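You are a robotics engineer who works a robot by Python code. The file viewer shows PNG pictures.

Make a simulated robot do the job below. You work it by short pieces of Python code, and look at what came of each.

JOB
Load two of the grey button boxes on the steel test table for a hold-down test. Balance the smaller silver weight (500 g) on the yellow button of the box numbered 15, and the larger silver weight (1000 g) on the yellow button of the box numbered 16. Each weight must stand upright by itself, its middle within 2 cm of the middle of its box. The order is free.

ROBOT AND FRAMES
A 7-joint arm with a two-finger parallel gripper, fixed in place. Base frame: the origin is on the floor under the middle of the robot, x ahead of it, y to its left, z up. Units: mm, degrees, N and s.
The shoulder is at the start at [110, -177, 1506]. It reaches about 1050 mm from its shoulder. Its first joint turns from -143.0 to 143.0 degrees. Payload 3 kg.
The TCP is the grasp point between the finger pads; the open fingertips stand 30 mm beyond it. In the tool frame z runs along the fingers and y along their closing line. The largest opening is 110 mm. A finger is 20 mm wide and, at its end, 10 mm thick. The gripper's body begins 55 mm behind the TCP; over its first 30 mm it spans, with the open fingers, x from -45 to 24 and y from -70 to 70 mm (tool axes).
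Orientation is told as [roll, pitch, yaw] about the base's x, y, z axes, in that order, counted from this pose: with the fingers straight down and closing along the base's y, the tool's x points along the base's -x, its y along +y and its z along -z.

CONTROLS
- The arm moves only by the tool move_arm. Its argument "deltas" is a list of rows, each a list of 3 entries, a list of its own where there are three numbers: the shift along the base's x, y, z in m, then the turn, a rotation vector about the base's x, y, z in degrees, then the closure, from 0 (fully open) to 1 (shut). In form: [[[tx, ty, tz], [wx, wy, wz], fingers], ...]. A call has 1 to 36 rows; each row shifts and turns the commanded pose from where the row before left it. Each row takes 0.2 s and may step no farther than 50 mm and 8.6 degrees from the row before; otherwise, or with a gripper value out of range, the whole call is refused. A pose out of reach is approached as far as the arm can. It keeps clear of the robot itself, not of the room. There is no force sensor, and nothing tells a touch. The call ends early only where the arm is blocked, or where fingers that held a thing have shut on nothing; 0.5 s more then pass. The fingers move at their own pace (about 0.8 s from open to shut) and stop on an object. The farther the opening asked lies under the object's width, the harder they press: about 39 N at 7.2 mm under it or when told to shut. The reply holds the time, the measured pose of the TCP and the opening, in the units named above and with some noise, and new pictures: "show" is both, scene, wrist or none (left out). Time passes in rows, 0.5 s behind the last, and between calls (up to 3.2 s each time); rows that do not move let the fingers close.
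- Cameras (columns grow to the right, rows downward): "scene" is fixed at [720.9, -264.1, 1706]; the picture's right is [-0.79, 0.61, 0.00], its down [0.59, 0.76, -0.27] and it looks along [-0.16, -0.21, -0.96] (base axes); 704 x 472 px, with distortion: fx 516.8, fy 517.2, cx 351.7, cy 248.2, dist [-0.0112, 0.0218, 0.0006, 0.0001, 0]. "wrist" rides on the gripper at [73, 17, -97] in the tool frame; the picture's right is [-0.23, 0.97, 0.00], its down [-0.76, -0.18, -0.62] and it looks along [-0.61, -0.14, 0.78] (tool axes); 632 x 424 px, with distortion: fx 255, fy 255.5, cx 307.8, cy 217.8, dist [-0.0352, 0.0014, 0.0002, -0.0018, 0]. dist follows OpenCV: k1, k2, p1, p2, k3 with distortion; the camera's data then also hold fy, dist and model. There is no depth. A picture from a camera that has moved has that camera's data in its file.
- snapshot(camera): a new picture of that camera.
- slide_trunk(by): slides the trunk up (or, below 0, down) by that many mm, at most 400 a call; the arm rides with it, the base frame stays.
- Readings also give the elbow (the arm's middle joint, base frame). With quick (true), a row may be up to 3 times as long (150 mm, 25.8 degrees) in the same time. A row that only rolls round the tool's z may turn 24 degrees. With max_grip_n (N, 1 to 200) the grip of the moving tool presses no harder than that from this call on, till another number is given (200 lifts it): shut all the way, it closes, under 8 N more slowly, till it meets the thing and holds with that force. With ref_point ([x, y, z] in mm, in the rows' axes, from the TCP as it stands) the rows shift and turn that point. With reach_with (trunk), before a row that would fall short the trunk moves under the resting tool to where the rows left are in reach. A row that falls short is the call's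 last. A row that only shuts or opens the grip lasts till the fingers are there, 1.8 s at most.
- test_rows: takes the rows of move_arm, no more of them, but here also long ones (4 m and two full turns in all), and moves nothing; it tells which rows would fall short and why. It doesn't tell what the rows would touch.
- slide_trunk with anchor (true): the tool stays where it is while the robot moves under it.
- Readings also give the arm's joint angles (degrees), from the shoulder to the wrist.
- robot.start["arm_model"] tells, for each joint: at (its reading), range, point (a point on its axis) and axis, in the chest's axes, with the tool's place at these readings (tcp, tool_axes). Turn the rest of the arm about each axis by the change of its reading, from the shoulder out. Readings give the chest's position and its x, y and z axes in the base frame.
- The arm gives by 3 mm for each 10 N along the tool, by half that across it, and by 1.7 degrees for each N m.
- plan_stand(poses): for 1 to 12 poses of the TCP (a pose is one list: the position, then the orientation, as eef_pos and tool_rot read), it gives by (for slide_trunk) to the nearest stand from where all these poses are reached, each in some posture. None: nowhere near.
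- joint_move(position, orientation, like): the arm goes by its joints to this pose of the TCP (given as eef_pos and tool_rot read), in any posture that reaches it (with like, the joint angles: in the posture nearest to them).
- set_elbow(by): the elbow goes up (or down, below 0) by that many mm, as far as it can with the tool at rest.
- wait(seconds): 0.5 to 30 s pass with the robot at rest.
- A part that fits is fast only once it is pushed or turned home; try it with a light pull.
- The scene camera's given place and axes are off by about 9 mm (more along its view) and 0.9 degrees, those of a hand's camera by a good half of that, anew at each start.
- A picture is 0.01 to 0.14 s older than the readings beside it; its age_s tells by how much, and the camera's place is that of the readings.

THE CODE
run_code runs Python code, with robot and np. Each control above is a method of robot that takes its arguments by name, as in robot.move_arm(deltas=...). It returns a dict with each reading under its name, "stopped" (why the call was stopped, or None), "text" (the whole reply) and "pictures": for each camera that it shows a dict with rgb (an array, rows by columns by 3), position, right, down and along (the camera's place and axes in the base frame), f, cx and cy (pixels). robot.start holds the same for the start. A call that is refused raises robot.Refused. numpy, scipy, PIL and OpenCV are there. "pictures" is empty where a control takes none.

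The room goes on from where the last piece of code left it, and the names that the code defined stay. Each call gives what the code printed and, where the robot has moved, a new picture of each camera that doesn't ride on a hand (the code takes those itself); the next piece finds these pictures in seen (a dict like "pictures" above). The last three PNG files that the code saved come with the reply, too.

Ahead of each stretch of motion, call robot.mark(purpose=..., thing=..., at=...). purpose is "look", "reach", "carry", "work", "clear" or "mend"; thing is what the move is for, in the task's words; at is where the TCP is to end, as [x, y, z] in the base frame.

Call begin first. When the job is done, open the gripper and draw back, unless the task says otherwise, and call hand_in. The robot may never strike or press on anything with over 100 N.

Request:
begin()

```text
The code runs in /workdir/runs/start0.
clock: 0.0
eef_pos: [400.4, -648.2, 1010.1]
tool_rot: [0.0, 0.1, 0.0]
width: 109.7
joint angles: [21.6, 12.4, 35.4, 17.3, 58.5, -39.4, -44.0]
elbow: [248.3, -496.0, 1211.1]
trunk travel left (down, up): [-813.0, 77.0]
chest position: [0.8, -4.4, 1420.2]
chest axes: [[1.0, 0.0002, -0.001], [-0.0002, 1.0, 0.0028], [0.001, -0.0028, 1.0]]
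at 0 s; pictures: scene
```

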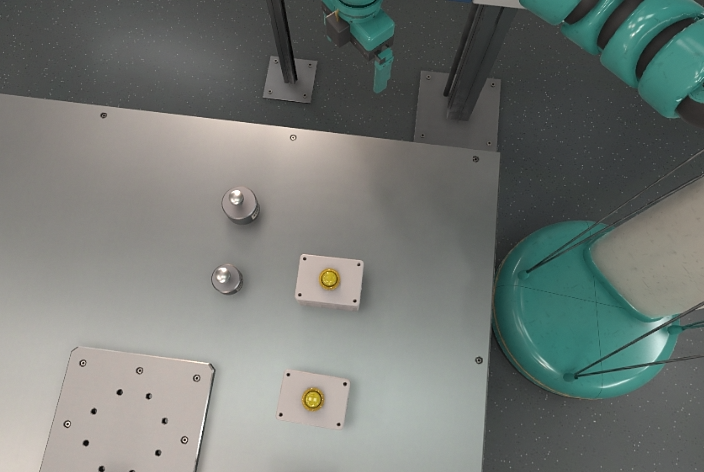

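```python
from PIL import Image
import cv2
s=robot.start
print({k:v for k,v in s.items() if k not in('pictures',)})
sc=robot.snapshot(camera='scene'); w=robot.snapshot(camera='wrist')
print(sc['text'],w['text'])
P=sc['pictures']['scene']; W=w['pictures']['wrist']
print({k:v for k,v in P.items() if k!='rgb'});print({k:v for k,v in W.items() if k!='rgb'})
Image.fromarray(P['rgb']).resize((1408,944),Image.LANCZOS).save('s.png')
Image.fromarray(W['rgb']).resize((1264,848),Image.LANCZOS).save('w.png')
Image.fromarray(P['rgb'][170:450,190:400]).resize((210*5,280*5),Image.BICUBIC).save('c.png')
```

```text
{'stopped': None, 'text': 'clock: 0.0\neef_pos: [400.4, -648.2, 1010.1]\ntool_rot: [0.0, 0.1, 0.0]\nwidth: 109.7\njoint angles: [21.6, 12.4, 35.4, 17.3, 58.5, -39.4, -44.0]\nelbow: [248.3, -496.0, 1211.1]\ntrunk travel left (down, up): [-813.0, 77.0]\nchest position: [0.8, -4.4, 1420.2]\nchest axes: [[1.0, 0.0002, -0.001], [-0.0002, 1.0, 0.0028], [0.001, -0.0028, 1.0]]', 'clock': 0.0, 'eef_pos': [400.4, -648.2, 1010.1], 'tool_rot': [0.0, 0.1, 0.0], 'width': 109.7, 'joint angles': [21.6, 12.4, 35.4, 17.3, 58.5, -39.4, -44.0], 'elbow': [248.3, -496.0, 1211.1], 'trunk travel left (down, up)': [-813.0, 77.0], 'chest position': [0.8, -4.4, 1420.2], 'chest axes': [[1.0, 0.0002, -0.001], [-0.0002, 1.0, 0.0028], [0.001, -0.0028, 1.0]], 'arm_model': {'at': [21.63, 12.42, 35.39, 17.31, 58.47, -39.39, -44.03], 'range': [[-141.0, 141.0], [-24.0, 37.0], [-36.0, 36.0], [-17.0, 37.0], [-164.0, 164.0], [-39.0, 39.0], [-172.0, 172.0]], 'point': [[108.5, -172.9, 85.7], [147.2, -188.8, -121.9], [199.9, -250.5, -215.8], [243.6, -492.4, -207.8], [284.8, -532.2, -176.8], [398.0, -641.7, -211.2], [398.1, -642.0, -271.2]], 'axis': [[0.001, -0.0028, -1.0], [-1.1059, -2.7887, 0.0068], [-1.4782, 0.5832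, -1.2144], [-2.6147, -0.3717, 3.0042], [0.6334, -0.6102, 0.4758], [-2.0843, -2.1577, 0.0078], [0.0012, -0.0048, -1.0]], 'slides': [False, False, False, False, False, False, False], 'tcp': [398.3, -642.6, -406.2], 'tool_axes': [[-1.0, -0.0003, -0.0012], [-0.0003, 1.0, -0.0048], [0.0012, -0.0048, -1.0]]}}
taken taken
{'position': array([ 720.9, -264.1, 1706. ]), 'right': array([-0.7918,  0.6107,  0.    ]), 'down': array([ 0.5888,  0.7634, -0.2654]), 'along': array([-0.1621, -0.2101, -0.9641]), 'f': 516.8, 'cx': 351.7, 'cy': 248.2, 'fy': 517.2, 'dist': array([-0.0112,  0.0218,  0.0006,  0.0001,  0.    ]), 'model': 'radial', 'age_s': 0.027}
{'position': array([ 328., -632., 1106.]), 'right': array([2.276e-01, 9.738e-01, 8.000e-04]), 'down': array([ 0.7619, -0.1786,  0.6225]), 'along': array([ 0.6063, -0.1411, -0.7826]), 'f': 255.0, 'cx': 307.8, 'cy': 217.8, 'fy': 255.5, 'dist': array([-0.0352,  0.0014,  0.0002, -0.0018,  0.    ]), 'model': 'radial', 'age_s': 0.045}
at 0 s; pictures: s.png, w.png, c.png
```

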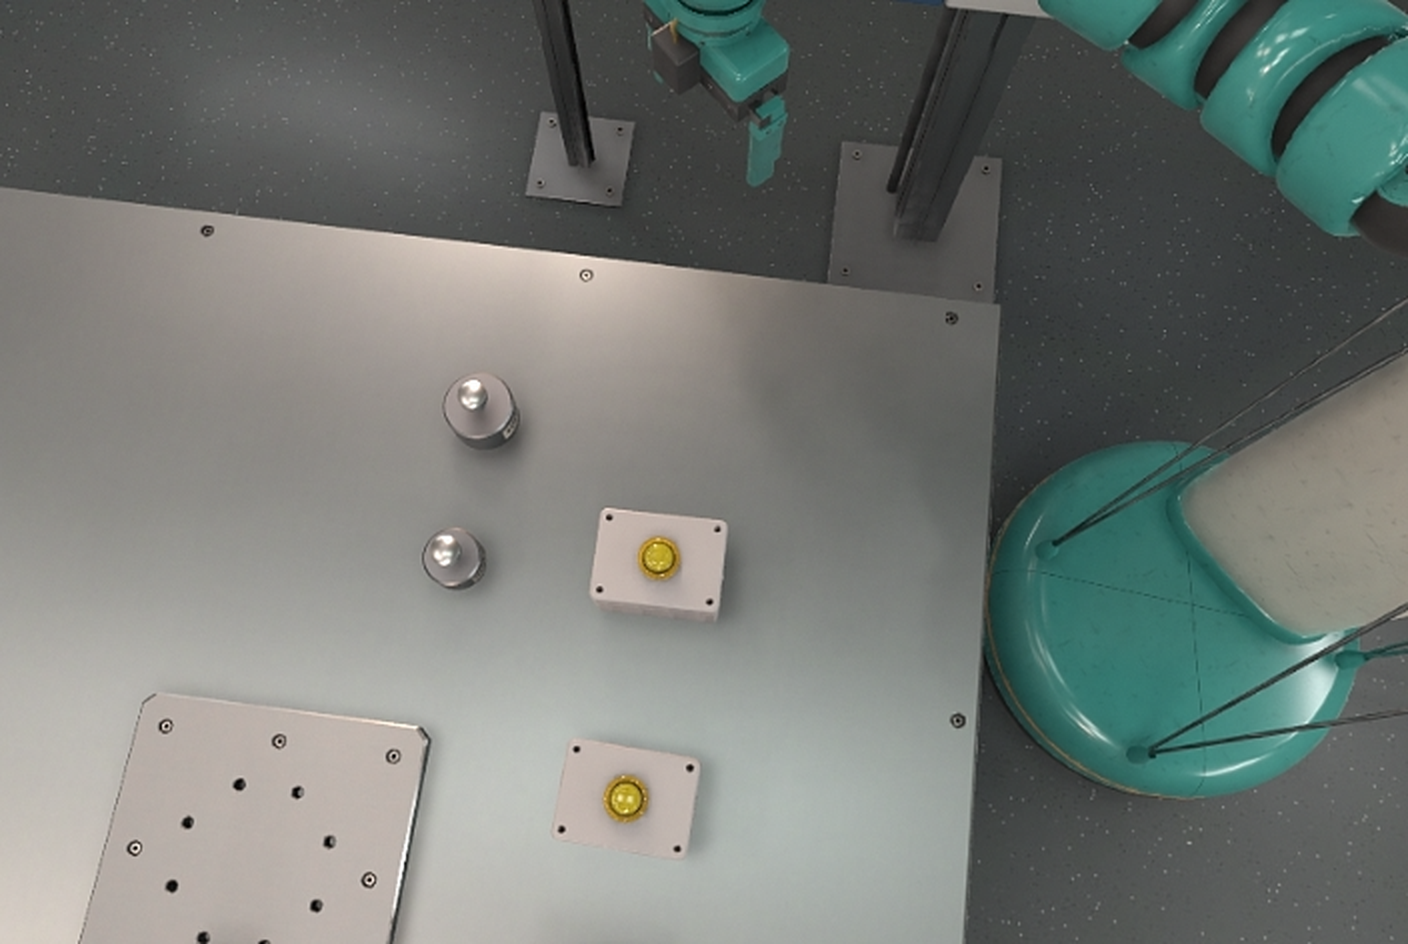

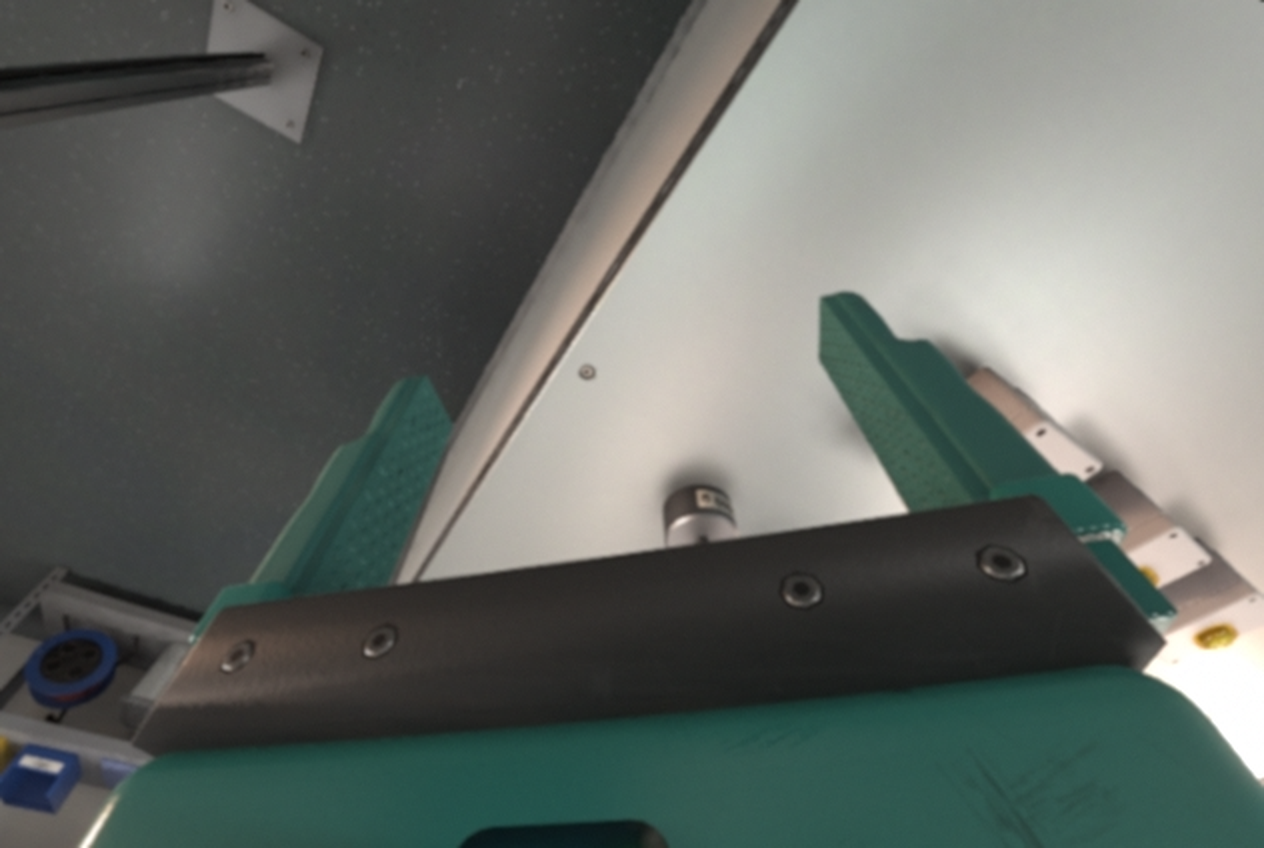

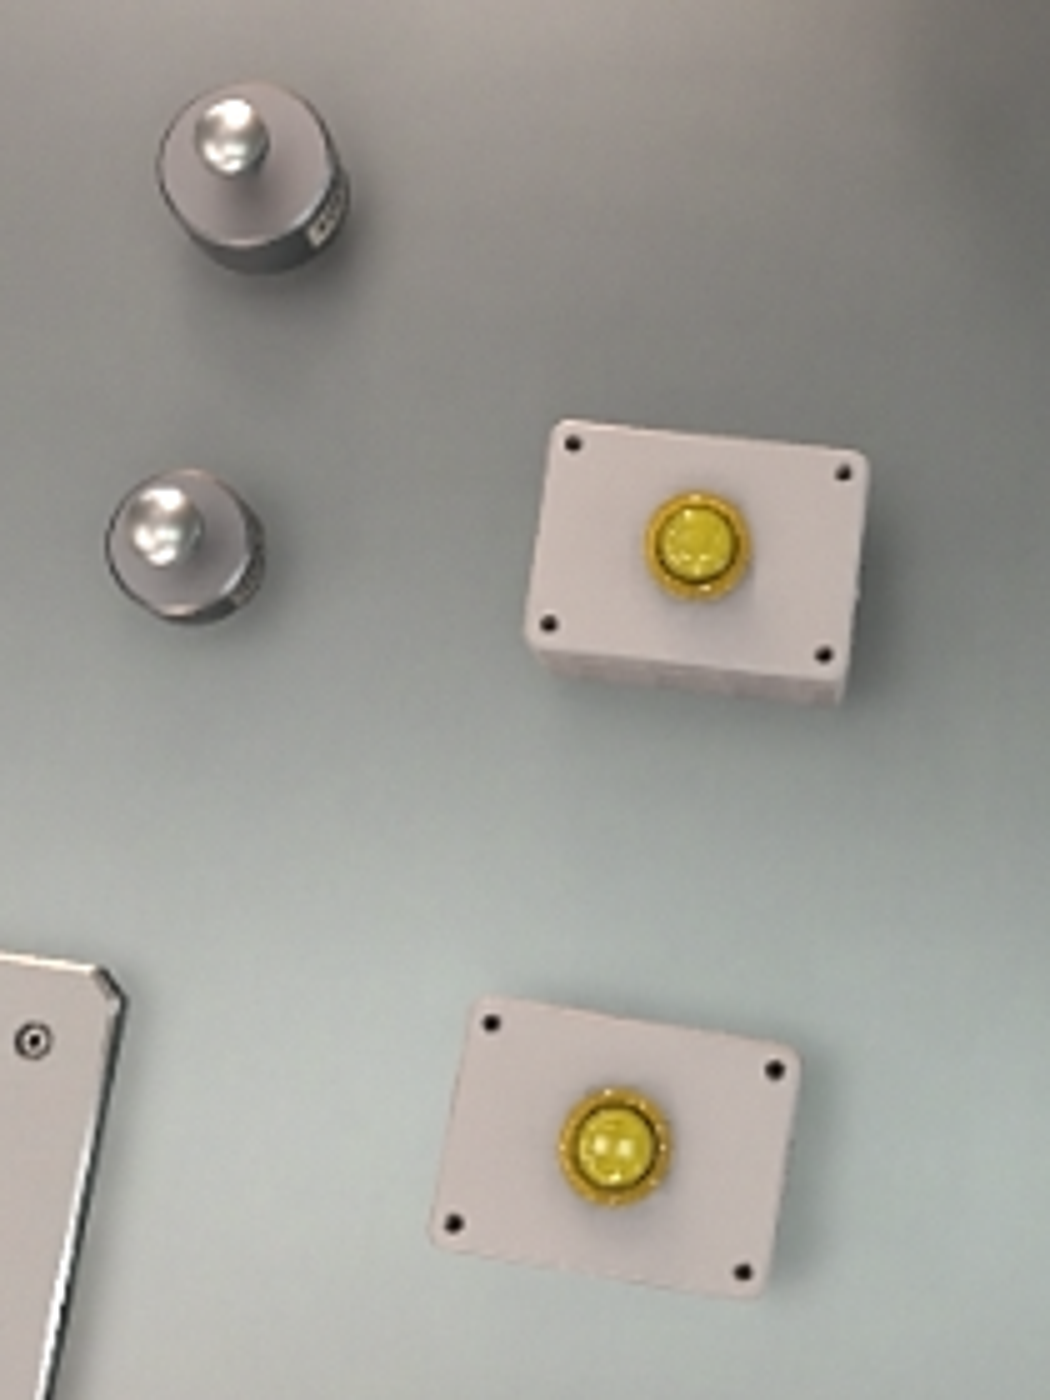

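```python
from scipy.spatial.transform import Rotation as Rot
from scipy.optimize import least_squares
np.set_printoptions(precision=2,suppress=True,linewidth=150)
def Kof(C): return np.array([[C['f'],0,C['cx']],[0,C.get('fy',C['f']),C['cy']],[0,0,1.]])
def Rof(C):
    M=np.array([C['right'],C['down'],C['along']],float).T
    u,_,vt=np.linalg.svd(M); return u@vt
def ray(C,uv):
    n=cv2.undistortPoints(np.array([[uv]],float),Kof(C),np.array(C['dist'],float))[0,0]
    d=Rof(C)@np.array([n[0],n[1],1]); return np.array(C['position'],float),d/np.linalg.norm(d)
def onz(C,uv,z):
    o,d=ray(C,uv); return o+d*(z-o[2])/d[2]
def proj(C,X):
    X=np.atleast_2d(np.array(X,float)); Y=(X-np.array(C['position']))@Rof(C)
    return cv2.projectPoints(Y,np.zeros(3),np.zeros(3),Kof(C),np.array(C['dist'],float))[0][:,0]
def tri(obs):
    A=np.zeros((3,3));b=np.zeros(3)
    for C,uv in obs:
        o,d=ray(C,uv);M=np.eye(3)-np.outer(d,d);A+=M;b+=M@o
    X=np.linalg.solve(A,b)
    return X,[ (proj(C,X)[0]-uv) for C,uv in obs]
def crop(C,x0,y0,x1,y1,k,name,rot=False,grid=0):
    im=cv2.resize(C['rgb'][y0:y1,x0:x1],None,fx=k,fy=k,interpolation=cv2.INTER_CUBIC)
    if grid:
        im=im.copy()
        for x in range((x0//grid+1)*grid,x1,grid):
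            u=int((x-x0+.5)*k);cv2.line(im,(u,0),(u,8),(255,0,0),1);cv2.putText(im,str(x),(u-12,22),0,.4,(255,0,0),1)
        for y in range((y0//grid+1)*grid,y1,grid):
            u=int((y-y0+.5)*k);cv2.line(im,(0,u),(8,u),(255,0,0),1);cv2.putText(im,str(y),(10,u+4),0,.4,(255,0,0),1)
    if rot: im=im[::-1,::-1]
    Image.fromarray(im).save(name)
def avg(cam,n=8):
    L=[robot.snapshot(camera=cam)['pictures'][cam] for i in range(n)]
    C=dict(L[-1]); C['rgb']=np.round(np.mean([l['rgb'].astype(float) for l in L],0)).astype(np.uint8)
    for k in('position','right','down','along'): C[k]=np.mean([l[k] for l in L],0)
    return C
P0=avg('scene');W0=avg('wrist')
print(tri([(P0,(293,137)),(W0,(293.3,185.7))]))
crop(W0,460,160,632,360,6,'w.png',grid=10)
crop(P0,280,240,380,330,10,'c.png',grid=10)
for z in (750,800,850):
  print(z,[onz(P0,uv,z) for uv in [(239,203),(226,279),(329,279),(313,399),(499,152),(483,470)]])
```

```text
(array([ 517.27, -704.89,  786.47]), [array([3.61, 2.79]), array([-4.64,  3.72])])
750 [array([ 679.43, -680.88,  750.  ]), array([ 784.97, -569.76,  750.  ]), array([ 630.9 , -450.92,  750.  ]), array([ 784.21, -294.6 ,  750.  ]), array([ 200.68, -450.23,  750.  ]), array([622.66, -22.25, 750.  ])]
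800 [array([ 681.6 , -659.08,  800.  ]), array([ 781.62, -553.77,  800.  ]), array([ 635.6 , -441.15,  800.  ]), array([ 780.89, -293.01,  800.  ]), array([ 227.89, -440.49,  800.  ]), array([627.79, -34.89, 800.  ])]
850 [array([ 683.77, -637.29,  850.  ]), array([ 778.27, -537.79,  850.  ]), array([ 640.31, -431.38,  850.  ]), array([ 777.58, -291.41,  850.  ]), array([ 255.1 , -430.76,  850.  ]), array([632.93, -47.54, 850.  ])]
at 0 s; pictures: w.png, c.png
```

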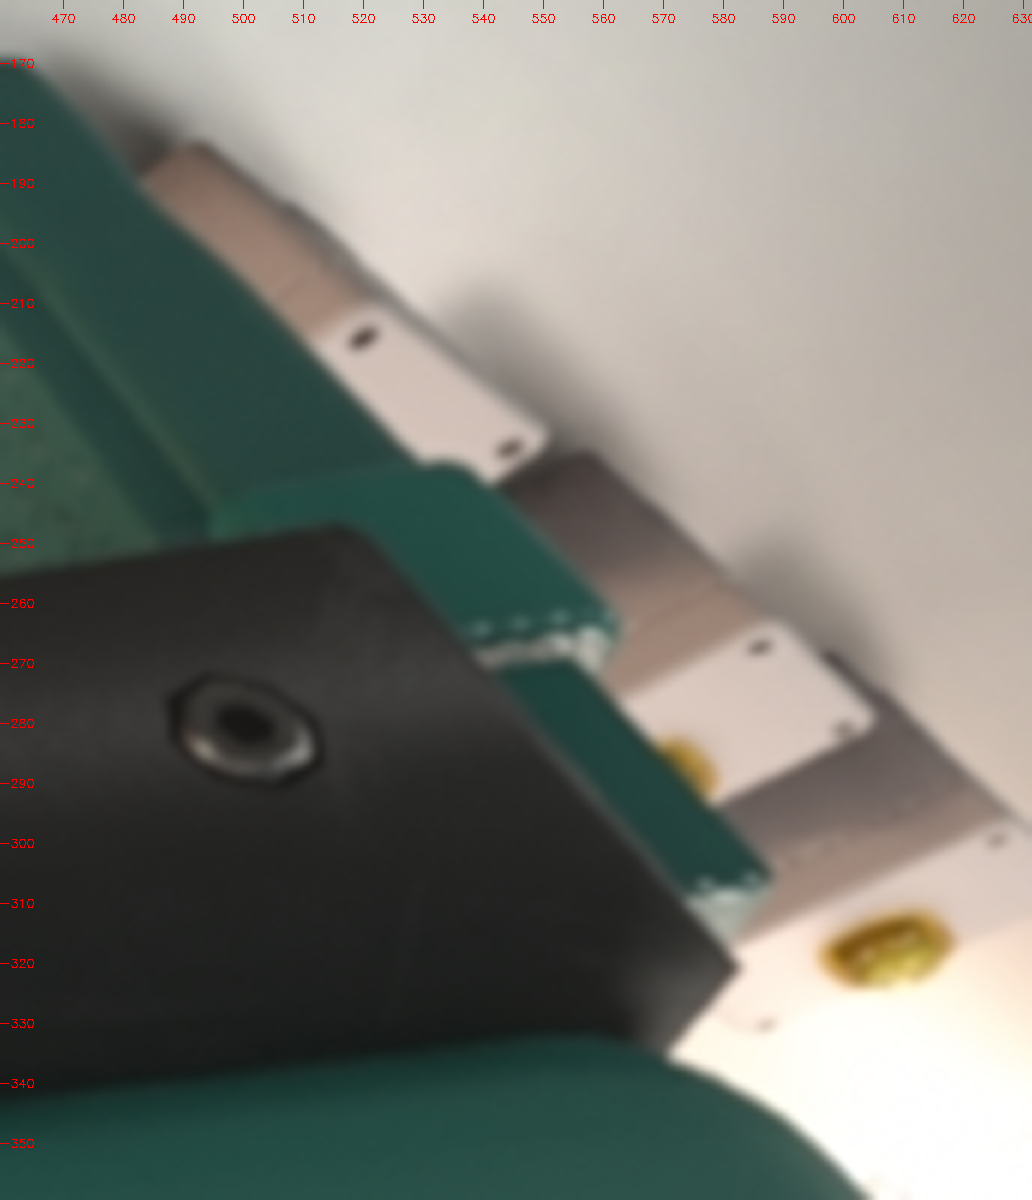

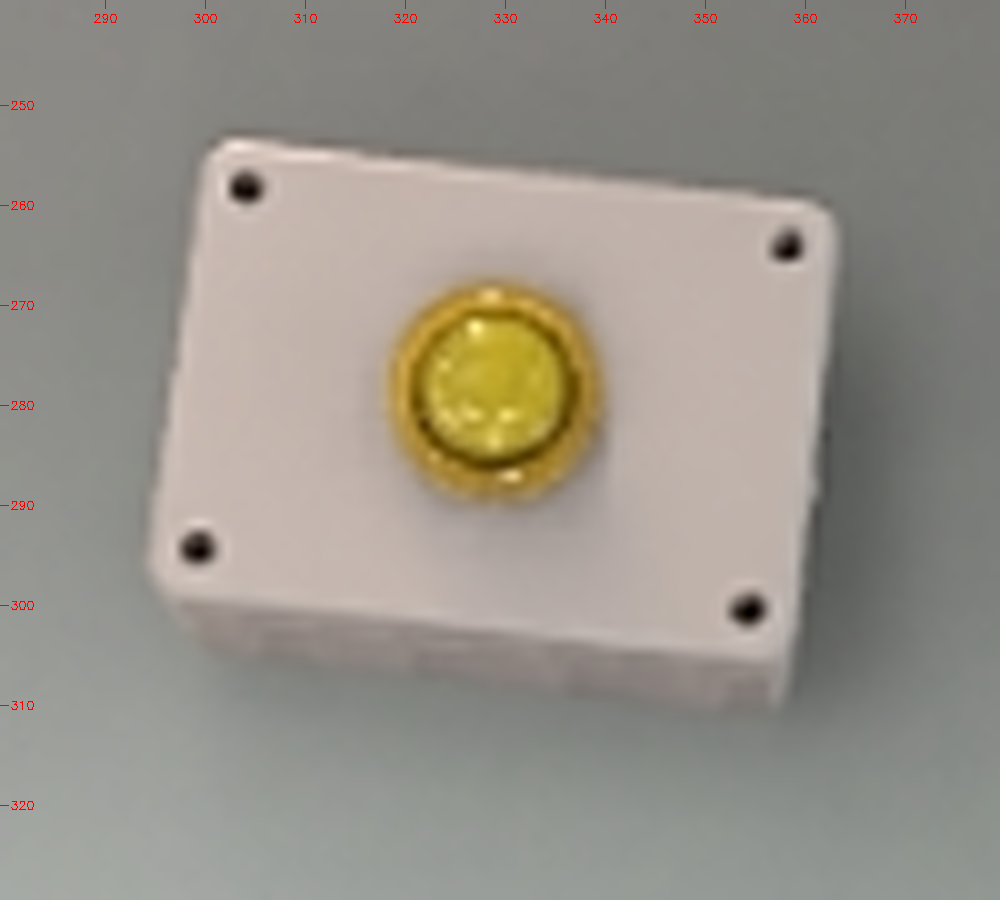

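```python
for a,b in [((358,264),(520,216)),((354,300.5),(544.5,234)),((345,383.6),(586,267.5)),((338.3,424),(600,281))]:
    print(tri([(P0,a),(W0,b)]))
for z in(840,860,880): print(onz(W0,(608,318),z))
crop(W0,310,220,390,290,12,'w.png',grid=10)
crop(P0,200,175,280,305,9,'c.png',grid=10)
for p in [[683,-650,950],[780,-545,950],[640,-430,950],[777,-291,950],[900,-150,950],[930,-130,900]]:
    print(p,robot.plan_stand(poses=[p+[0,0,0]])['text'])
```

```text
(array([ 583.05, -416.48,  857.79]), [array([3.22, 0.57]), array([-4.  ,  2.87])])
(array([ 626.3 , -371.67,  856.8 ]), [array([3.24, 0.56]), array([-3.84,  2.52])])
(array([ 720.2 , -276.19,  857.04]), [array([2.4 , 0.41]), array([-2.55,  1.41])])
(array([ 765.58, -234.31,  857.33]), [array([2.37, 0.41]), array([-2.37,  1.23])])
[ 945.57 -117.12  840.  ]
[ 899.14 -155.84  860.  ]
[ 852.7  -194.55  880.  ]
[683, -650, 950] by: None
[780, -545, 950] by: None
[640, -430, 950] by: 0.0
[777, -291, 950] by: -300.0
[900, -150, 950] by: None
[930, -130, 900] by: None
at 0 s; pictures: scene, w.png, c.png
```

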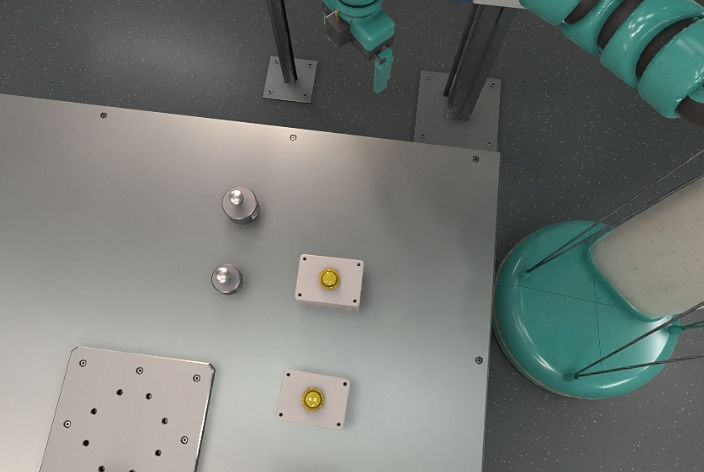

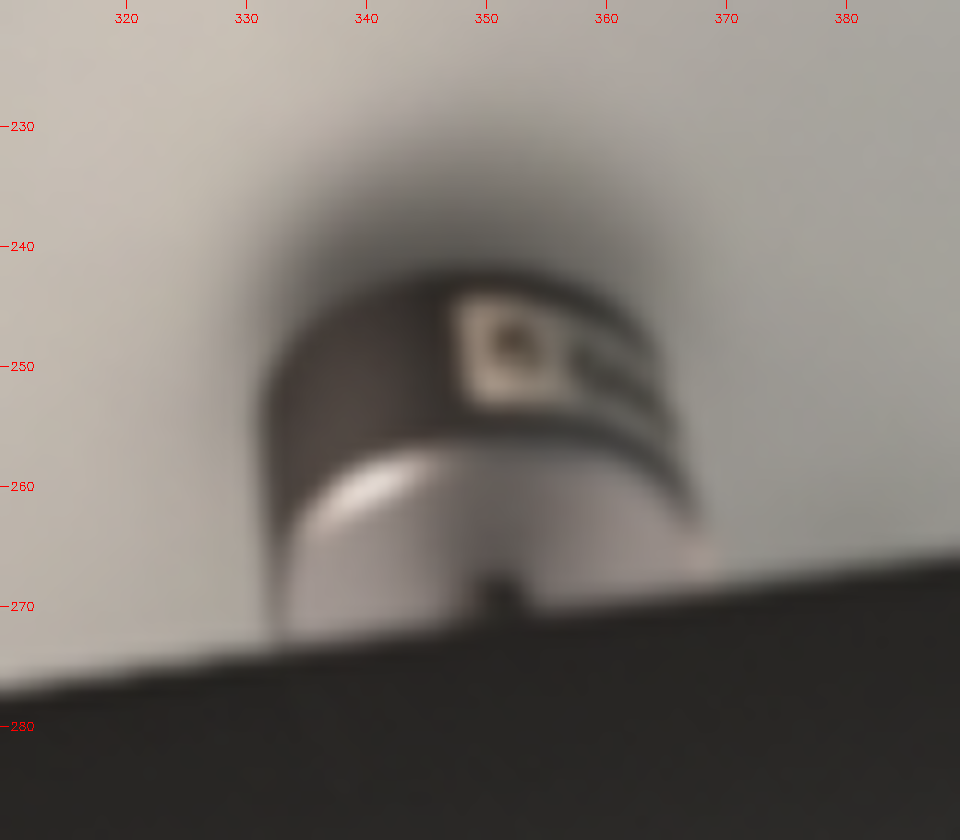

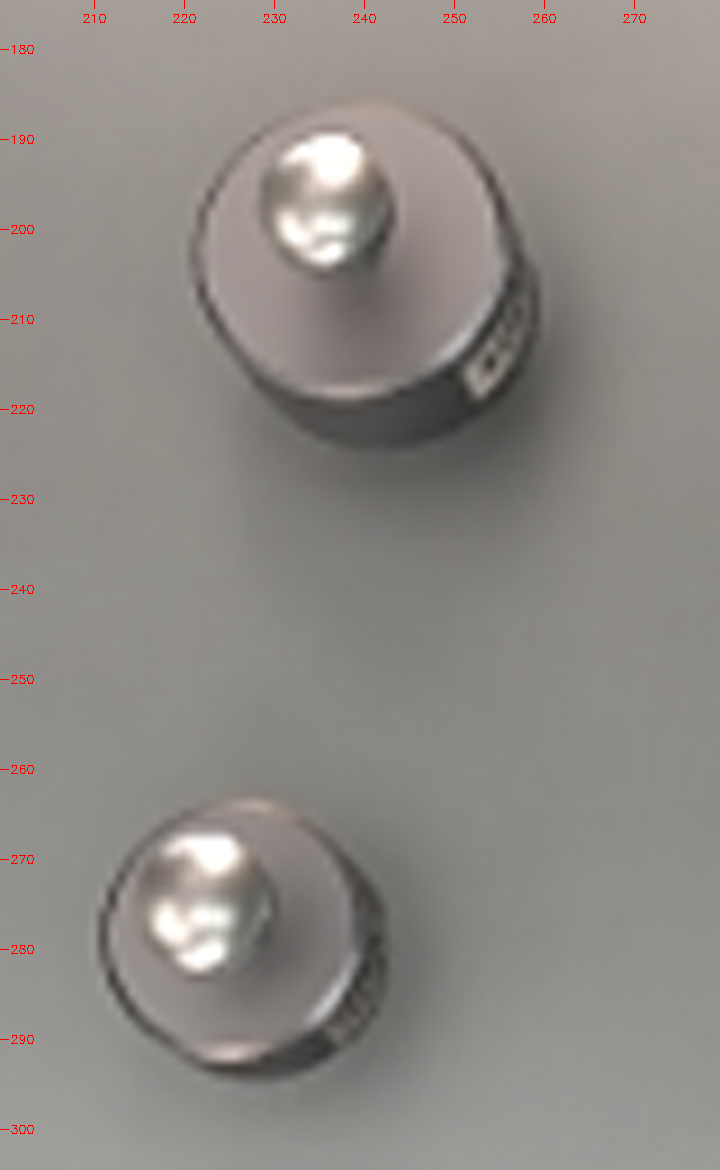

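```python
R0=np.diag([-1.,1,-1])
def Rtool(rpy): return Rot.from_euler('xyz',rpy,degrees=True).as_matrix()@R0
def rpy_of(R): return Rot.from_matrix(R@R0.T).as_euler('xyz',degrees=True)
print(Rtool([0,-30,-40]))
pts={'big':[683,-650,815],'small':[780,-548,810],'A':[641,-430,900],'B':[777,-291,900],'C':[910,-150,900]}
for pit in(-15,-25,-35,-45,-60):
    out=[];poses=[]
    for k,p in pts.items():
        yaw=np.degrees(np.arctan2(p[1]+177,p[0]-110))
        ps=[p+[0,pit,yaw],[p[0],p[1],960,0,pit,yaw]]
        poses+=ps
        out.append((k,round(yaw),robot.plan_stand(poses=ps)['text']))
    print(pit,out,robot.plan_stand(poses=poses)['text'])
```

```text
[[-0.66  0.64  0.38]
 [ 0.56  0.77 -0.32]
 [-0.5   0.   -0.87]]
-15 [('big', -40, 'by: -300.0'), ('small', -29, 'by: None'), ('A', -25, 'by: 0.0'), ('B', -10, 'by: -200.0'), ('C', 2, 'by: None')] by: None
-25 [('big', -40, 'by: -300.0'), ('small', -29, 'by: -400.0'), ('A', -25, 'by: 0.0'), ('B', -10, 'by: -100.0'), ('C', 2, 'by: None')] by: None
-35 [('big', -40, 'by: -300.0'), ('small', -29, 'by: -300.0'), ('A', -25, 'by: 0.0'), ('B', -10, 'by: -100.0'), ('C', 2, 'by: -400.0')] by: -300.0
-45 [('big', -40, 'by: -300.0'), ('small', -29, 'by: -300.0'), ('A', -25, 'by: 0.0'), ('B', -10, 'by: -100.0'), ('C', 2, 'by: -300.0')] by: -300.0
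-60 [('big', -40, 'by: -200.0'), ('small', -29, 'by: -300.0'), ('A', -25, 'by: 0.0'), ('B', -10, 'by: -100.0'), ('C', 2, 'by: -300.0')] by: -300.0
at 0 s; pictures: scene
```

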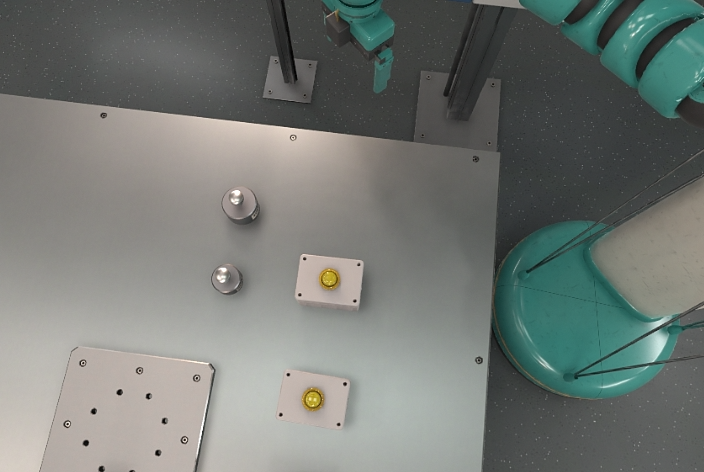

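```python
AM=s['arm_model'];q0=np.array(AM['at']);PT=np.array(AM['point']);AX=np.array(AM['axis']);RG=np.array(AM['range'])
def fk(q,chest=(0.8,-4.4,1420.2),CA=np.array(s['chest axes']).T):
    R=np.eye(3);t=np.zeros(3);pp=[]
    for i in range(7):
        pp.append(R@PT[i]+t)
        Ri=Rot.from_rotvec(AX[i]*np.radians(q[i]-q0[i])).as_matrix()
        t=R@(PT[i]-Ri@PT[i])+t;R=R@Ri
    pp.append(R@np.array(AM['tcp'])+t)
    return np.array(pp)@CA.T+np.array(chest),CA@R@np.array(AM['tool_axes']).T
print(fk(q0))
print(fk(np.zeros(7))[0])
def RT(tilt,yaw,flip=True):
    R=Rtool([0,-tilt,yaw])
    return R@np.diag([-1.,-1,1]) if flip else R
def ik(p,R,dz,qi,wreg=0.02):
    def f(q):
        pp,Rq=fk(q,(0.8,-4.4,1420.2+dz))
        return np.r_[pp[-1]-p,Rot.from_matrix(Rq@R.T).as_rotvec()*300,wreg*(q-qi)*np.linalg.norm(AX,axis=1)]
    r=least_squares(f,np.clip(qi,RG[:,0]+.1,RG[:,1]-.1),bounds=(RG[:,0],RG[:,1]))
    return r.x,np.linalg.norm(r.fun[:6]),fk(r.x,(0.8,-4.4,1420.2+dz))[0]
for dz in(-250,-300,-350):
  for k,p in pts.items():
    yaw=np.degrees(np.arctan2(p[1]+177,p[0]-110))
    qi=q0.copy();qi[6]=100
    q,e,pp=ik(np.array(p),RT(40,yaw),dz,qi)
    print(dz,k,q.round(0),round(e,1),pp[2:6].round(0).tolist())
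im=P0['rgb'].copy();im=cv2.copyMakeBorder(im,200,0,0,200,0)
for u in proj(P0,fk(q0)[0]): cv2.circle(im,(int(u[0]),int(u[1]+200)),3,(255,0,0),-1)
Image.fromarray(im).save('c.png')
```

```text
(array([[ 109.42, -177.52, 1505.31],
       [ 147.92, -192.83, 1297.62],
       [ 200.53, -254.26, 1203.5 ],
       [ 244.29, -496.17, 1210.78],
       [ 285.53, -536.05, 1241.63],
       [ 398.72, -645.43, 1206.81],
       [ 398.76, -645.56, 1146.8 ],
       [ 398.82, -645.78, 1011.8 ]]), array([[-1., -0.,  0.],
       [-0.,  1., -0.],
       [-0., -0., -1.]]))
[[ 109.42 -177.52 1505.31]
 [ 150.85 -177.56 1297.62]
 [ 150.81 -215.28 1179.39]
 [ 258.57 -215.22  958.31]
 [ 258.52 -215.28  893.17]
 [ 153.34 -215.34  771.  ]
 [ 153.37 -215.34  711.  ]
 [ 153.42 -215.31  576.  ]]
-250 big [ 15.  22.  17.   7.  18. -20. 172.] 19.6 [[245.0, -254.0, 1002.0], [415.0, -429.0, 1031.0], [460.0, -474.0, 1044.0], [567.0, -565.0, 963.0]]
-250 small [  9.  22.  15.   8.  17. -20. 172.] 38.4 [[252.0, -238.0, 1000.0], [453.0, -377.0, 1021.0], [506.0, -412.0, 1035.0], [631.0, -481.0, 958.0]]
-250 A [-28.  35.  36.  -6.  -2. -11. 158.] 0.1 [[264.0, -137.0, 1080.0], [395.0, -305.0, 1203.0], [444.0, -344.0, 1183.0], [528.0, -376.0, 1049.0]]
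-250 B [-42.  25.  36.   4.  25. -22. 162.] 0.0 [[251.0, -102.0, 1019.0], [460.0, -197.0, 1107.0], [517.0, -226.0, 1122.0], [654.0, -270.0, 1049.0]]
-250 C [-20.  25.  13.   9.  14. -23. 172.] 61.2 [[268.0, -159.0, 1015.0], [508.0, -174.0, 1063.0], [568.0, -177.0, 1088.0], [722.0, -172.0, 1039.0]]
-300 big [ 14.  24.  18.   8.  16. -22. 172.] 15.9 [[251.0, -250.0, 963.0], [417.0, -425.0, 1012.0], [461.0, -469.0, 1030.0], [570.0, -566.0, 962.0]]
-300 small [  7.  24.  15.   8.  16. -22. 172.] 33.9 [[257.0, -234.0, 960.0], [455.0, -374.0, 1001.0], [507.0, -409.0, 1020.0], [635.0, -482.0, 956.0]]
-300 A [-32.  37.  36.  -3. -11. -15. 165.] 17.5 [[258.0, -128.0, 1040.0], [392.0, -292.0, 1165.0], [444.0, -331.0, 1158.0], [543.0, -382.0, 1041.0]]
-300 B [-43.  27.  36.   6.  19. -24. 164.] 0.0 [[251.0, -97.0, 982.0], [455.0, -195.0, 1080.0], [509.0, -222.0, 1103.0], [654.0, -270.0, 1049.0]]
-300 C [-21.  26.  14.  10.  12. -24. 172.] 62.2 [[270.0, -156.0, 974.0], [506.0, -172.0, 1040.0], [564.0, -175.0, 1070.0], [721.0, -172.0, 1034.0]]
-350 big [ 12.  26.  19.   8.  14. -24. 172.] 15.4 [[255.0, -248.0, 923.0], [416.0, -420.0, 991.0], [458.0, -464.0, 1014.0], [571.0, -566.0, 962.0]]
-350 small [  6.  25.  16.   9.  14. -23. 172.] 32.7 [[261.0, -232.0, 919.0], [455.0, -370.0, 979.0], [505.0, -405.0, 1004.0], [637.0, -482.0, 953.0]]
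-350 A [-36.  37.  36.   1. -12. -21. 166.] 37.3 [[255.0, -119.0, 990.0], [398.0, -275.0, 1115.0], [448.0, -315.0, 1127.0], [566.0, -390.0, 1046.0]]
-350 B [-43.  28.  36.   9.  16. -28. 167.] 0.1 [[251.0, -96.0, 936.0], [453.0, -195.0, 1036.0], [502.0, -219.0, 1071.0], [654.0, -270.0, 1049.0]]
-350 C [-22.  28.  13.  10.  10. -26. 172.] 66.4 [[271.0, -154.0, 933.0], [502.0, -170.0, 1014.0], [557.0, -173.0, 1050.0], [717.0, -171.0, 1029.0]]
at 0 s; pictures: c.png
```

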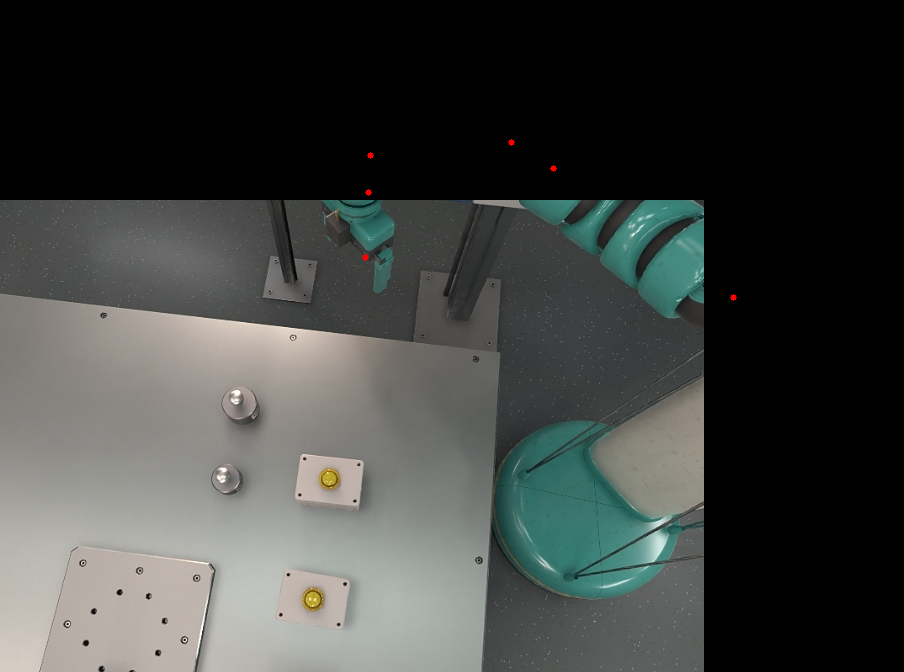

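```python
import time
t=time.time()
for k in('big','small','B','C'):
  p=pts[k]
  y0=np.degrees(np.arctan2(p[1]+177,p[0]-110))
  for tilt in(40,50):
    for nm,(a,b,c) in {'+':(10,-20,150),'-':(-10,-20,-150),'f+':(150,20,0),'f-':(-150,20,0)}.items():
      row=[]
      for dy in(-30,-20,-10,0,10,20,30):
        qi=np.array([0,24,16,9,a,b,c],float)
        q,e,pp=ik(np.array(p),RT(tilt,y0+dy),-300,qi)
        row.append(f"{y0+dy:.0f}:e{e:.0f} q3={q[2]:.0f} q5={q[4]:.0f} q7={q[6]:.0f}")
      print(k,tilt,nm,' | '.join(row))
print(time.time()-t)
```

```text
big 40 + -70:e116 q3=33 q5=28 q7=172 | -60:e82 q3=30 q5=23 q7=172 | -50:e47 q3=25 q5=19 q7=172 | -40:e16 q3=18 q5=16 q7=172 | -30:e5 q3=8 q5=14 q7=169 | -20:e12 q3=8 q5=22 q7=157 | -10:e23 q3=9 q5=30 q7=145
big 40 - -70:e21 q3=6 q5=-21 q7=-142 | -60:e11 q3=6 q5=-13 q7=-154 | -50:e4 q3=7 q5=-5 q7=-166 | -40:e12 q3=-4 q5=-8 q7=-172 | -30:e46 q3=-12 q5=-13 q7=-172 | -20:e82 q3=-17 q5=-17 q7=-172 | -10:e119 q3=-19 q5=-21 q7=-172
big 40 f+ -70:e22 q3=11 q5=156 q7=50 | -60:e11 q3=10 q5=163 q7=35 | -50:e6 q3=5 q5=164 q7=26 | -40:e12 q3=-2 q5=164 q7=16 | -30:e28 q3=-9 q5=164 q7=7 | -20:e48 q3=-14 q5=164 q7=-3 | -10:e71 q3=-18 q5=164 q7=-13
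big 40 f- -70:e49 q3=26 q5=-164 q7=24 | -60:e31 q3=22 q5=-164 q7=12 | -50:e15 q3=17 q5=-164 q7=1 | -40:e5 q3=10 q5=-164 q7=-9 | -30:e5 q3=3 q5=-162 q7=-21 | -20:e13 q3=2 q5=-152 q7=-37 | -10:e24 q3=1 q5=-145 q7=-51
big 50 + -70:e103 q3=33 q5=31 q7=172 | -60:e67 q3=31 q5=26 q7=172 | -50:e31 q3=27 q5=22 q7=172 | -40:e0 q3=21 q5=21 q7=170 | -30:e0 q3=20 q5=34 q7=153 | -20:e0 q3=17 q5=40 q7=144 | -10:e9 q3=9 q5=40 q7=139
big 50 - -70:e7 q3=5 q5=-29 q7=-137 | -60:e0 q3=15 q5=-11 q7=-151 | -50:e0 q3=17 q5=1 q7=-168 | -40:e0 q3=-2 q5=-7 q7=-172 | -30:e31 q3=-14 q5=-15 q7=-172 | -20:e69 q3=-18 q5=-19 q7=-172 | -10:e106 q3=-20 q5=-23 q7=-172
big 50 f+ -70:e9 q3=13 q5=144 q7=61 | -60:e0 q3=13 q5=164 q7=38 | -50:e0 q3=4 q5=164 q7=25 | -40:e0 q3=-4 q5=164 q7=14 | -30:e9 q3=-10 q5=164 q7=6 | -20:e36 q3=-15 q5=164 q7=-4 | -10:e65 q3=-20 q5=164 q7=-14
big 50 f- -70:e42 q3=28 q5=-164 q7=28 | -60:e18 q3=24 q5=-164 q7=16 | -50:e0 q3=18 q5=-164 q7=7 | -40:e0 q3=13 q5=-159 q7=-7 | -30:e0 q3=9 q5=-150 q7=-25 | -20:e0 q3=3 q5=-141 q7=-44 | -10:e11 q3=-0 q5=-133 q7=-61
small 40 + -59:e128 q3=30 q5=29 q7=172 | -49:e94 q3=27 q5=24 q7=172 | -39:e62 q3=22 q5=20 q7=172 | -29:e34 q3=15 q5=16 q7=172 | -19:e26 q3=7 q5=13 q7=169 | -9:e33 q3=8 q5=22 q7=157 | 1:e43 q3=8 q5=29 q7=145
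small 40 - -59:e42 q3=6 q5=-20 q7=-143 | -49:e32 q3=6 q5=-13 q7=-154 | -39:e25 q3=6 q5=-5 q7=-166 | -29:e30 q3=-0 q5=-6 q7=-172 | -19:e60 q3=-9 q5=-12 q7=-172 | -9:e94 q3=-14 q5=-17 q7=-172 | 1:e130 q3=-17 q5=-22 q7=-172
small 40 f+ -59:e43 q3=11 q5=156 q7=50 | -49:e32 q3=10 q5=164 q7=35 | -39:e27 q3=5 q5=164 q7=26 | -29:e31 q3=-0 q5=164 q7=17 | -19:e45 q3=-6 q5=164 q7=8 | -9:e64 q3=-11 q5=164 q7=-1 | 1:e86 q3=-15 q5=164 q7=-11
small 40 f- -59:e67 q3=24 q5=-164 q7=22 | -49:e49 q3=20 q5=-164 q7=11 | -39:e34 q3=15 q5=-164 q7=0 | -29:e25 q3=9 q5=-164 q7=-10 | -19:e27 q3=3 q5=-162 q7=-20 | -9:e34 q3=1 q5=-152 q7=-37 | 1:e45 q3=1 q5=-145 q7=-51
small 50 + -59:e115 q3=31 q5=31 q7=172 | -49:e80 q3=28 q5=26 q7=172 | -39:e45 q3=24 q5=22 q7=172 | -29:e15 q3=17 q5=18 q7=172 | -19:e7 q3=8 q5=17 q7=167 | -9:e17 q3=8 q5=29 q7=153 | 1:e30 q3=9 q5=39 q7=140
small 50 - -59:e28 q3=5 q5=-28 q7=-137 | -49:e15 q3=6 q5=-19 q7=-149 | -39:e6 q3=6 q5=-8 q7=-163 | -29:e11 q3=-2 q5=-8 q7=-172 | -19:e44 q3=-11 q5=-14 q7=-172 | -9:e81 q3=-15 q5=-18 q7=-172 | 1:e117 q3=-18 q5=-23 q7=-172
small 50 f+ -59:e30 q3=13 q5=145 q7=60 | -49:e17 q3=12 q5=153 q7=46 | -39:e7 q3=9 q5=164 q7=28 | -29:e9 q3=1 q5=164 q7=17 | -19:e26 q3=-6 q5=164 q7=8 | -9:e51 q3=-12 q5=164 q7=-1 | 1:e79 q3=-17 q5=164 q7=-11
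small 50 f- -59:e59 q3=27 q5=-164 q7=26 | -49:e36 q3=22 q5=-164 q7=14 | -39:e16 q3=16 q5=-164 q7=2 | -29:e5 q3=7 q5=-164 q7=-9 | -19:e9 q3=1 q5=-154 q7=-28 | -9:e19 q3=-0 q5=-141 q7=-47 | 1:e33 q3=-1 q5=-133 q7=-61
B 40 + -40:e105 q3=36 q5=11 q7=172 | -30:e61 q3=36 q5=9 q7=172 | -20:e18 q3=36 q5=11 q7=172 | -10:e0 q3=24 q5=3 q7=167 | 0:e0 q3=20 q5=12 q7=153 | 10:e0 q3=17 q5=21 q7=140 | 20:e0 q3=15 q5=28 q7=129
B 40 - -40:e0 q3=20 q5=-22 q7=-145 | -30:e0 q3=18 q5=-19 q7=-155 | -20:e0 q3=14 q5=-12 q7=-166 | -10:e0 q3=-3 q5=-4 q7=-172 | 0:e17 q3=-23 q5=-9 q7=-172 | 10:e60 q3=-26 q5=-10 q7=-172 | 20:e101 q3=-29 q5=-13 q7=-172
B 40 f+ -40:e0 q3=8 q5=164 q7=38 | -30:e0 q3=2 q5=164 q7=28 | -20:e0 q3=-5 q5=164 q7=18 | -10:e0 q3=-11 q5=164 q7=8 | 0:e0 q3=-18 q5=164 q7=1 | 10:e17 q3=-23 q5=164 q7=-6 | 20:e39 q3=-26 q5=164 q7=-17
B 40 f- -40:e11 q3=33 q5=-164 q7=24 | -30:e0 q3=27 q5=-164 q7=18 | -20:e0 q3=20 q5=-164 q7=10 | -10:e0 q3=16 q5=-163 q7=0 | 0:e0 q3=14 q5=-157 q7=-12 | 10:e0 q3=12 q5=-152 q7=-24 | 20:e0 q3=10 q5=-148 q7=-36
B 50 + -40:e96 q3=36 q5=13 q7=172 | -30:e53 q3=36 q5=9 q7=172 | -20:e8 q3=36 q5=7 q7=172 | -10:e0 q3=27 q5=9 q7=159 | 0:e0 q3=17 q5=26 q7=138 | 10:e0 q3=28 q5=39 q7=117 | 20:e0 q3=25 q5=45 q7=108
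B 50 - -40:e0 q3=28 q5=-23 q7=-143 | -30:e0 q3=27 q5=-22 q7=-154 | -20:e0 q3=19 q5=-19 q7=-163 | -10:e0 q3=3 q5=-7 q7=-172 | 0:e6 q3=-26 q5=-10 q7=-172 | 10:e49 q3=-29 q5=-12 q7=-172 | 20:e0 q3=3 q5=-103 q7=-93
B 50 f+ -40:e0 q3=10 q5=162 q7=39 | -30:e0 q3=5 q5=164 q7=28 | -20:e0 q3=-2 q5=164 q7=17 | -10:e0 q3=-10 q5=164 q7=5 | 0:e0 q3=-17 q5=164 q7=-5 | 10:e2 q3=-26 q5=164 q7=-10 | 20:e30 q3=-29 q5=164 q7=-21
B 50 f- -40:e0 q3=34 q5=-164 q7=31 | -30:e0 q3=27 q5=-164 q7=25 | -20:e0 q3=21 q5=-164 q7=15 | -10:e0 q3=16 q5=-162 q7=4 | 0:e0 q3=14 q5=-155 q7=-9 | 10:e0 q3=12 q5=-148 q7=-22 | 20:e0 q3=10 q5=-142 q7=-35
C 40 + -28:e154 q3=29 q5=19 q7=172 | -18:e119 q3=25 q5=16 q7=172 | -8:e86 q3=20 q5=14 q7=172 | 2:e62 q3=14 q5=12 q7=172 | 12:e57 q3=7 q5=11 q7=170 | 22:e63 q3=8 q5=19 q7=159 | 32:e73 q3=9 q5=26 q7=148
C 40 - -28:e72 q3=5 q5=-20 q7=-147 | -18:e63 q3=6 q5=-13 q7=-157 | -8:e57 q3=6 q5=-5 q7=-168 | 2:e60 q3=1 q5=-5 q7=-172 | 12:e84 q3=-6 q5=-9 q7=-172 | 22:e118 q3=-12 q5=-12 q7=-172 | 32:e154 q3=-16 q5=-16 q7=-172
C 40 f+ -28:e73 q3=11 q5=157 q7=45 | -18:e63 q3=10 q5=164 q7=32 | -8:e59 q3=6 q5=164 q7=24 | 2:e63 q3=1 q5=164 q7=17 | 12:e76 q3=-4 q5=164 q7=10 | 22:e95 q3=-8 q5=164 q7=2 | 32:e118 q3=-13 q5=164 q7=-6
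C 40 f- -28:e102 q3=24 q5=-164 q7=16 | -18:e83 q3=20 q5=-164 q7=6 | -8:e68 q3=15 q5=-164 q7=-3 | 2:e58 q3=10 q5=-164 q7=-12 | 12:e57 q3=5 q5=-164 q7=-19 | 22:e64 q3=3 q5=-157 q7=-33 | 32:e74 q3=2 q5=-149 q7=-46
C 50 + -28:e140 q3=30 q5=21 q7=172 | -18:e103 q3=26 q5=18 q7=172 | -8:e68 q3=21 q5=15 q7=172 | 2:e41 q3=14 q5=13 q7=172 | 12:e36 q3=8 q5=14 q7=169 | 22:e45 q3=8 q5=25 q7=156 | 32:e58 q3=9 q5=34 q7=145
C 50 - -28:e56 q3=5 q5=-27 q7=-143 | -18:e44 q3=6 q5=-19 q7=-154 | -8:e36 q3=6 q5=-8 q7=-166 | 2:e38 q3=1 q5=-6 q7=-172 | 12:e66 q3=-8 q5=-11 q7=-172 | 22:e102 q3=-13 q5=-14 q7=-172 | 32:e140 q3=-17 q5=-17 q7=-172
C 50 f+ -28:e58 q3=12 q5=147 q7=53 | -18:e45 q3=11 q5=156 q7=39 | -8:e36 q3=8 q5=164 q7=24 | 2:e39 q3=2 q5=164 q7=17 | 12:e55 q3=-4 q5=164 q7=10 | 22:e79 q3=-10 q5=164 q7=3 | 32:e107 q3=-14 q5=164 q7=-5
C 50 f- -28:e91 q3=27 q5=-164 q7=18 | -18:e67 q3=22 q5=-164 q7=7 | -8:e47 q3=16 q5=-164 q7=-3 | 2:e35 q3=9 q5=-164 q7=-11 | 12:e37 q3=3 q5=-160 q7=-23 | 22:e46 q3=1 q5=-147 q7=-40 | 32:e59 q3=0 q5=-139 q7=-54
12.44302773475647
at 0 s; pictures: none, as the robot has not moved
```

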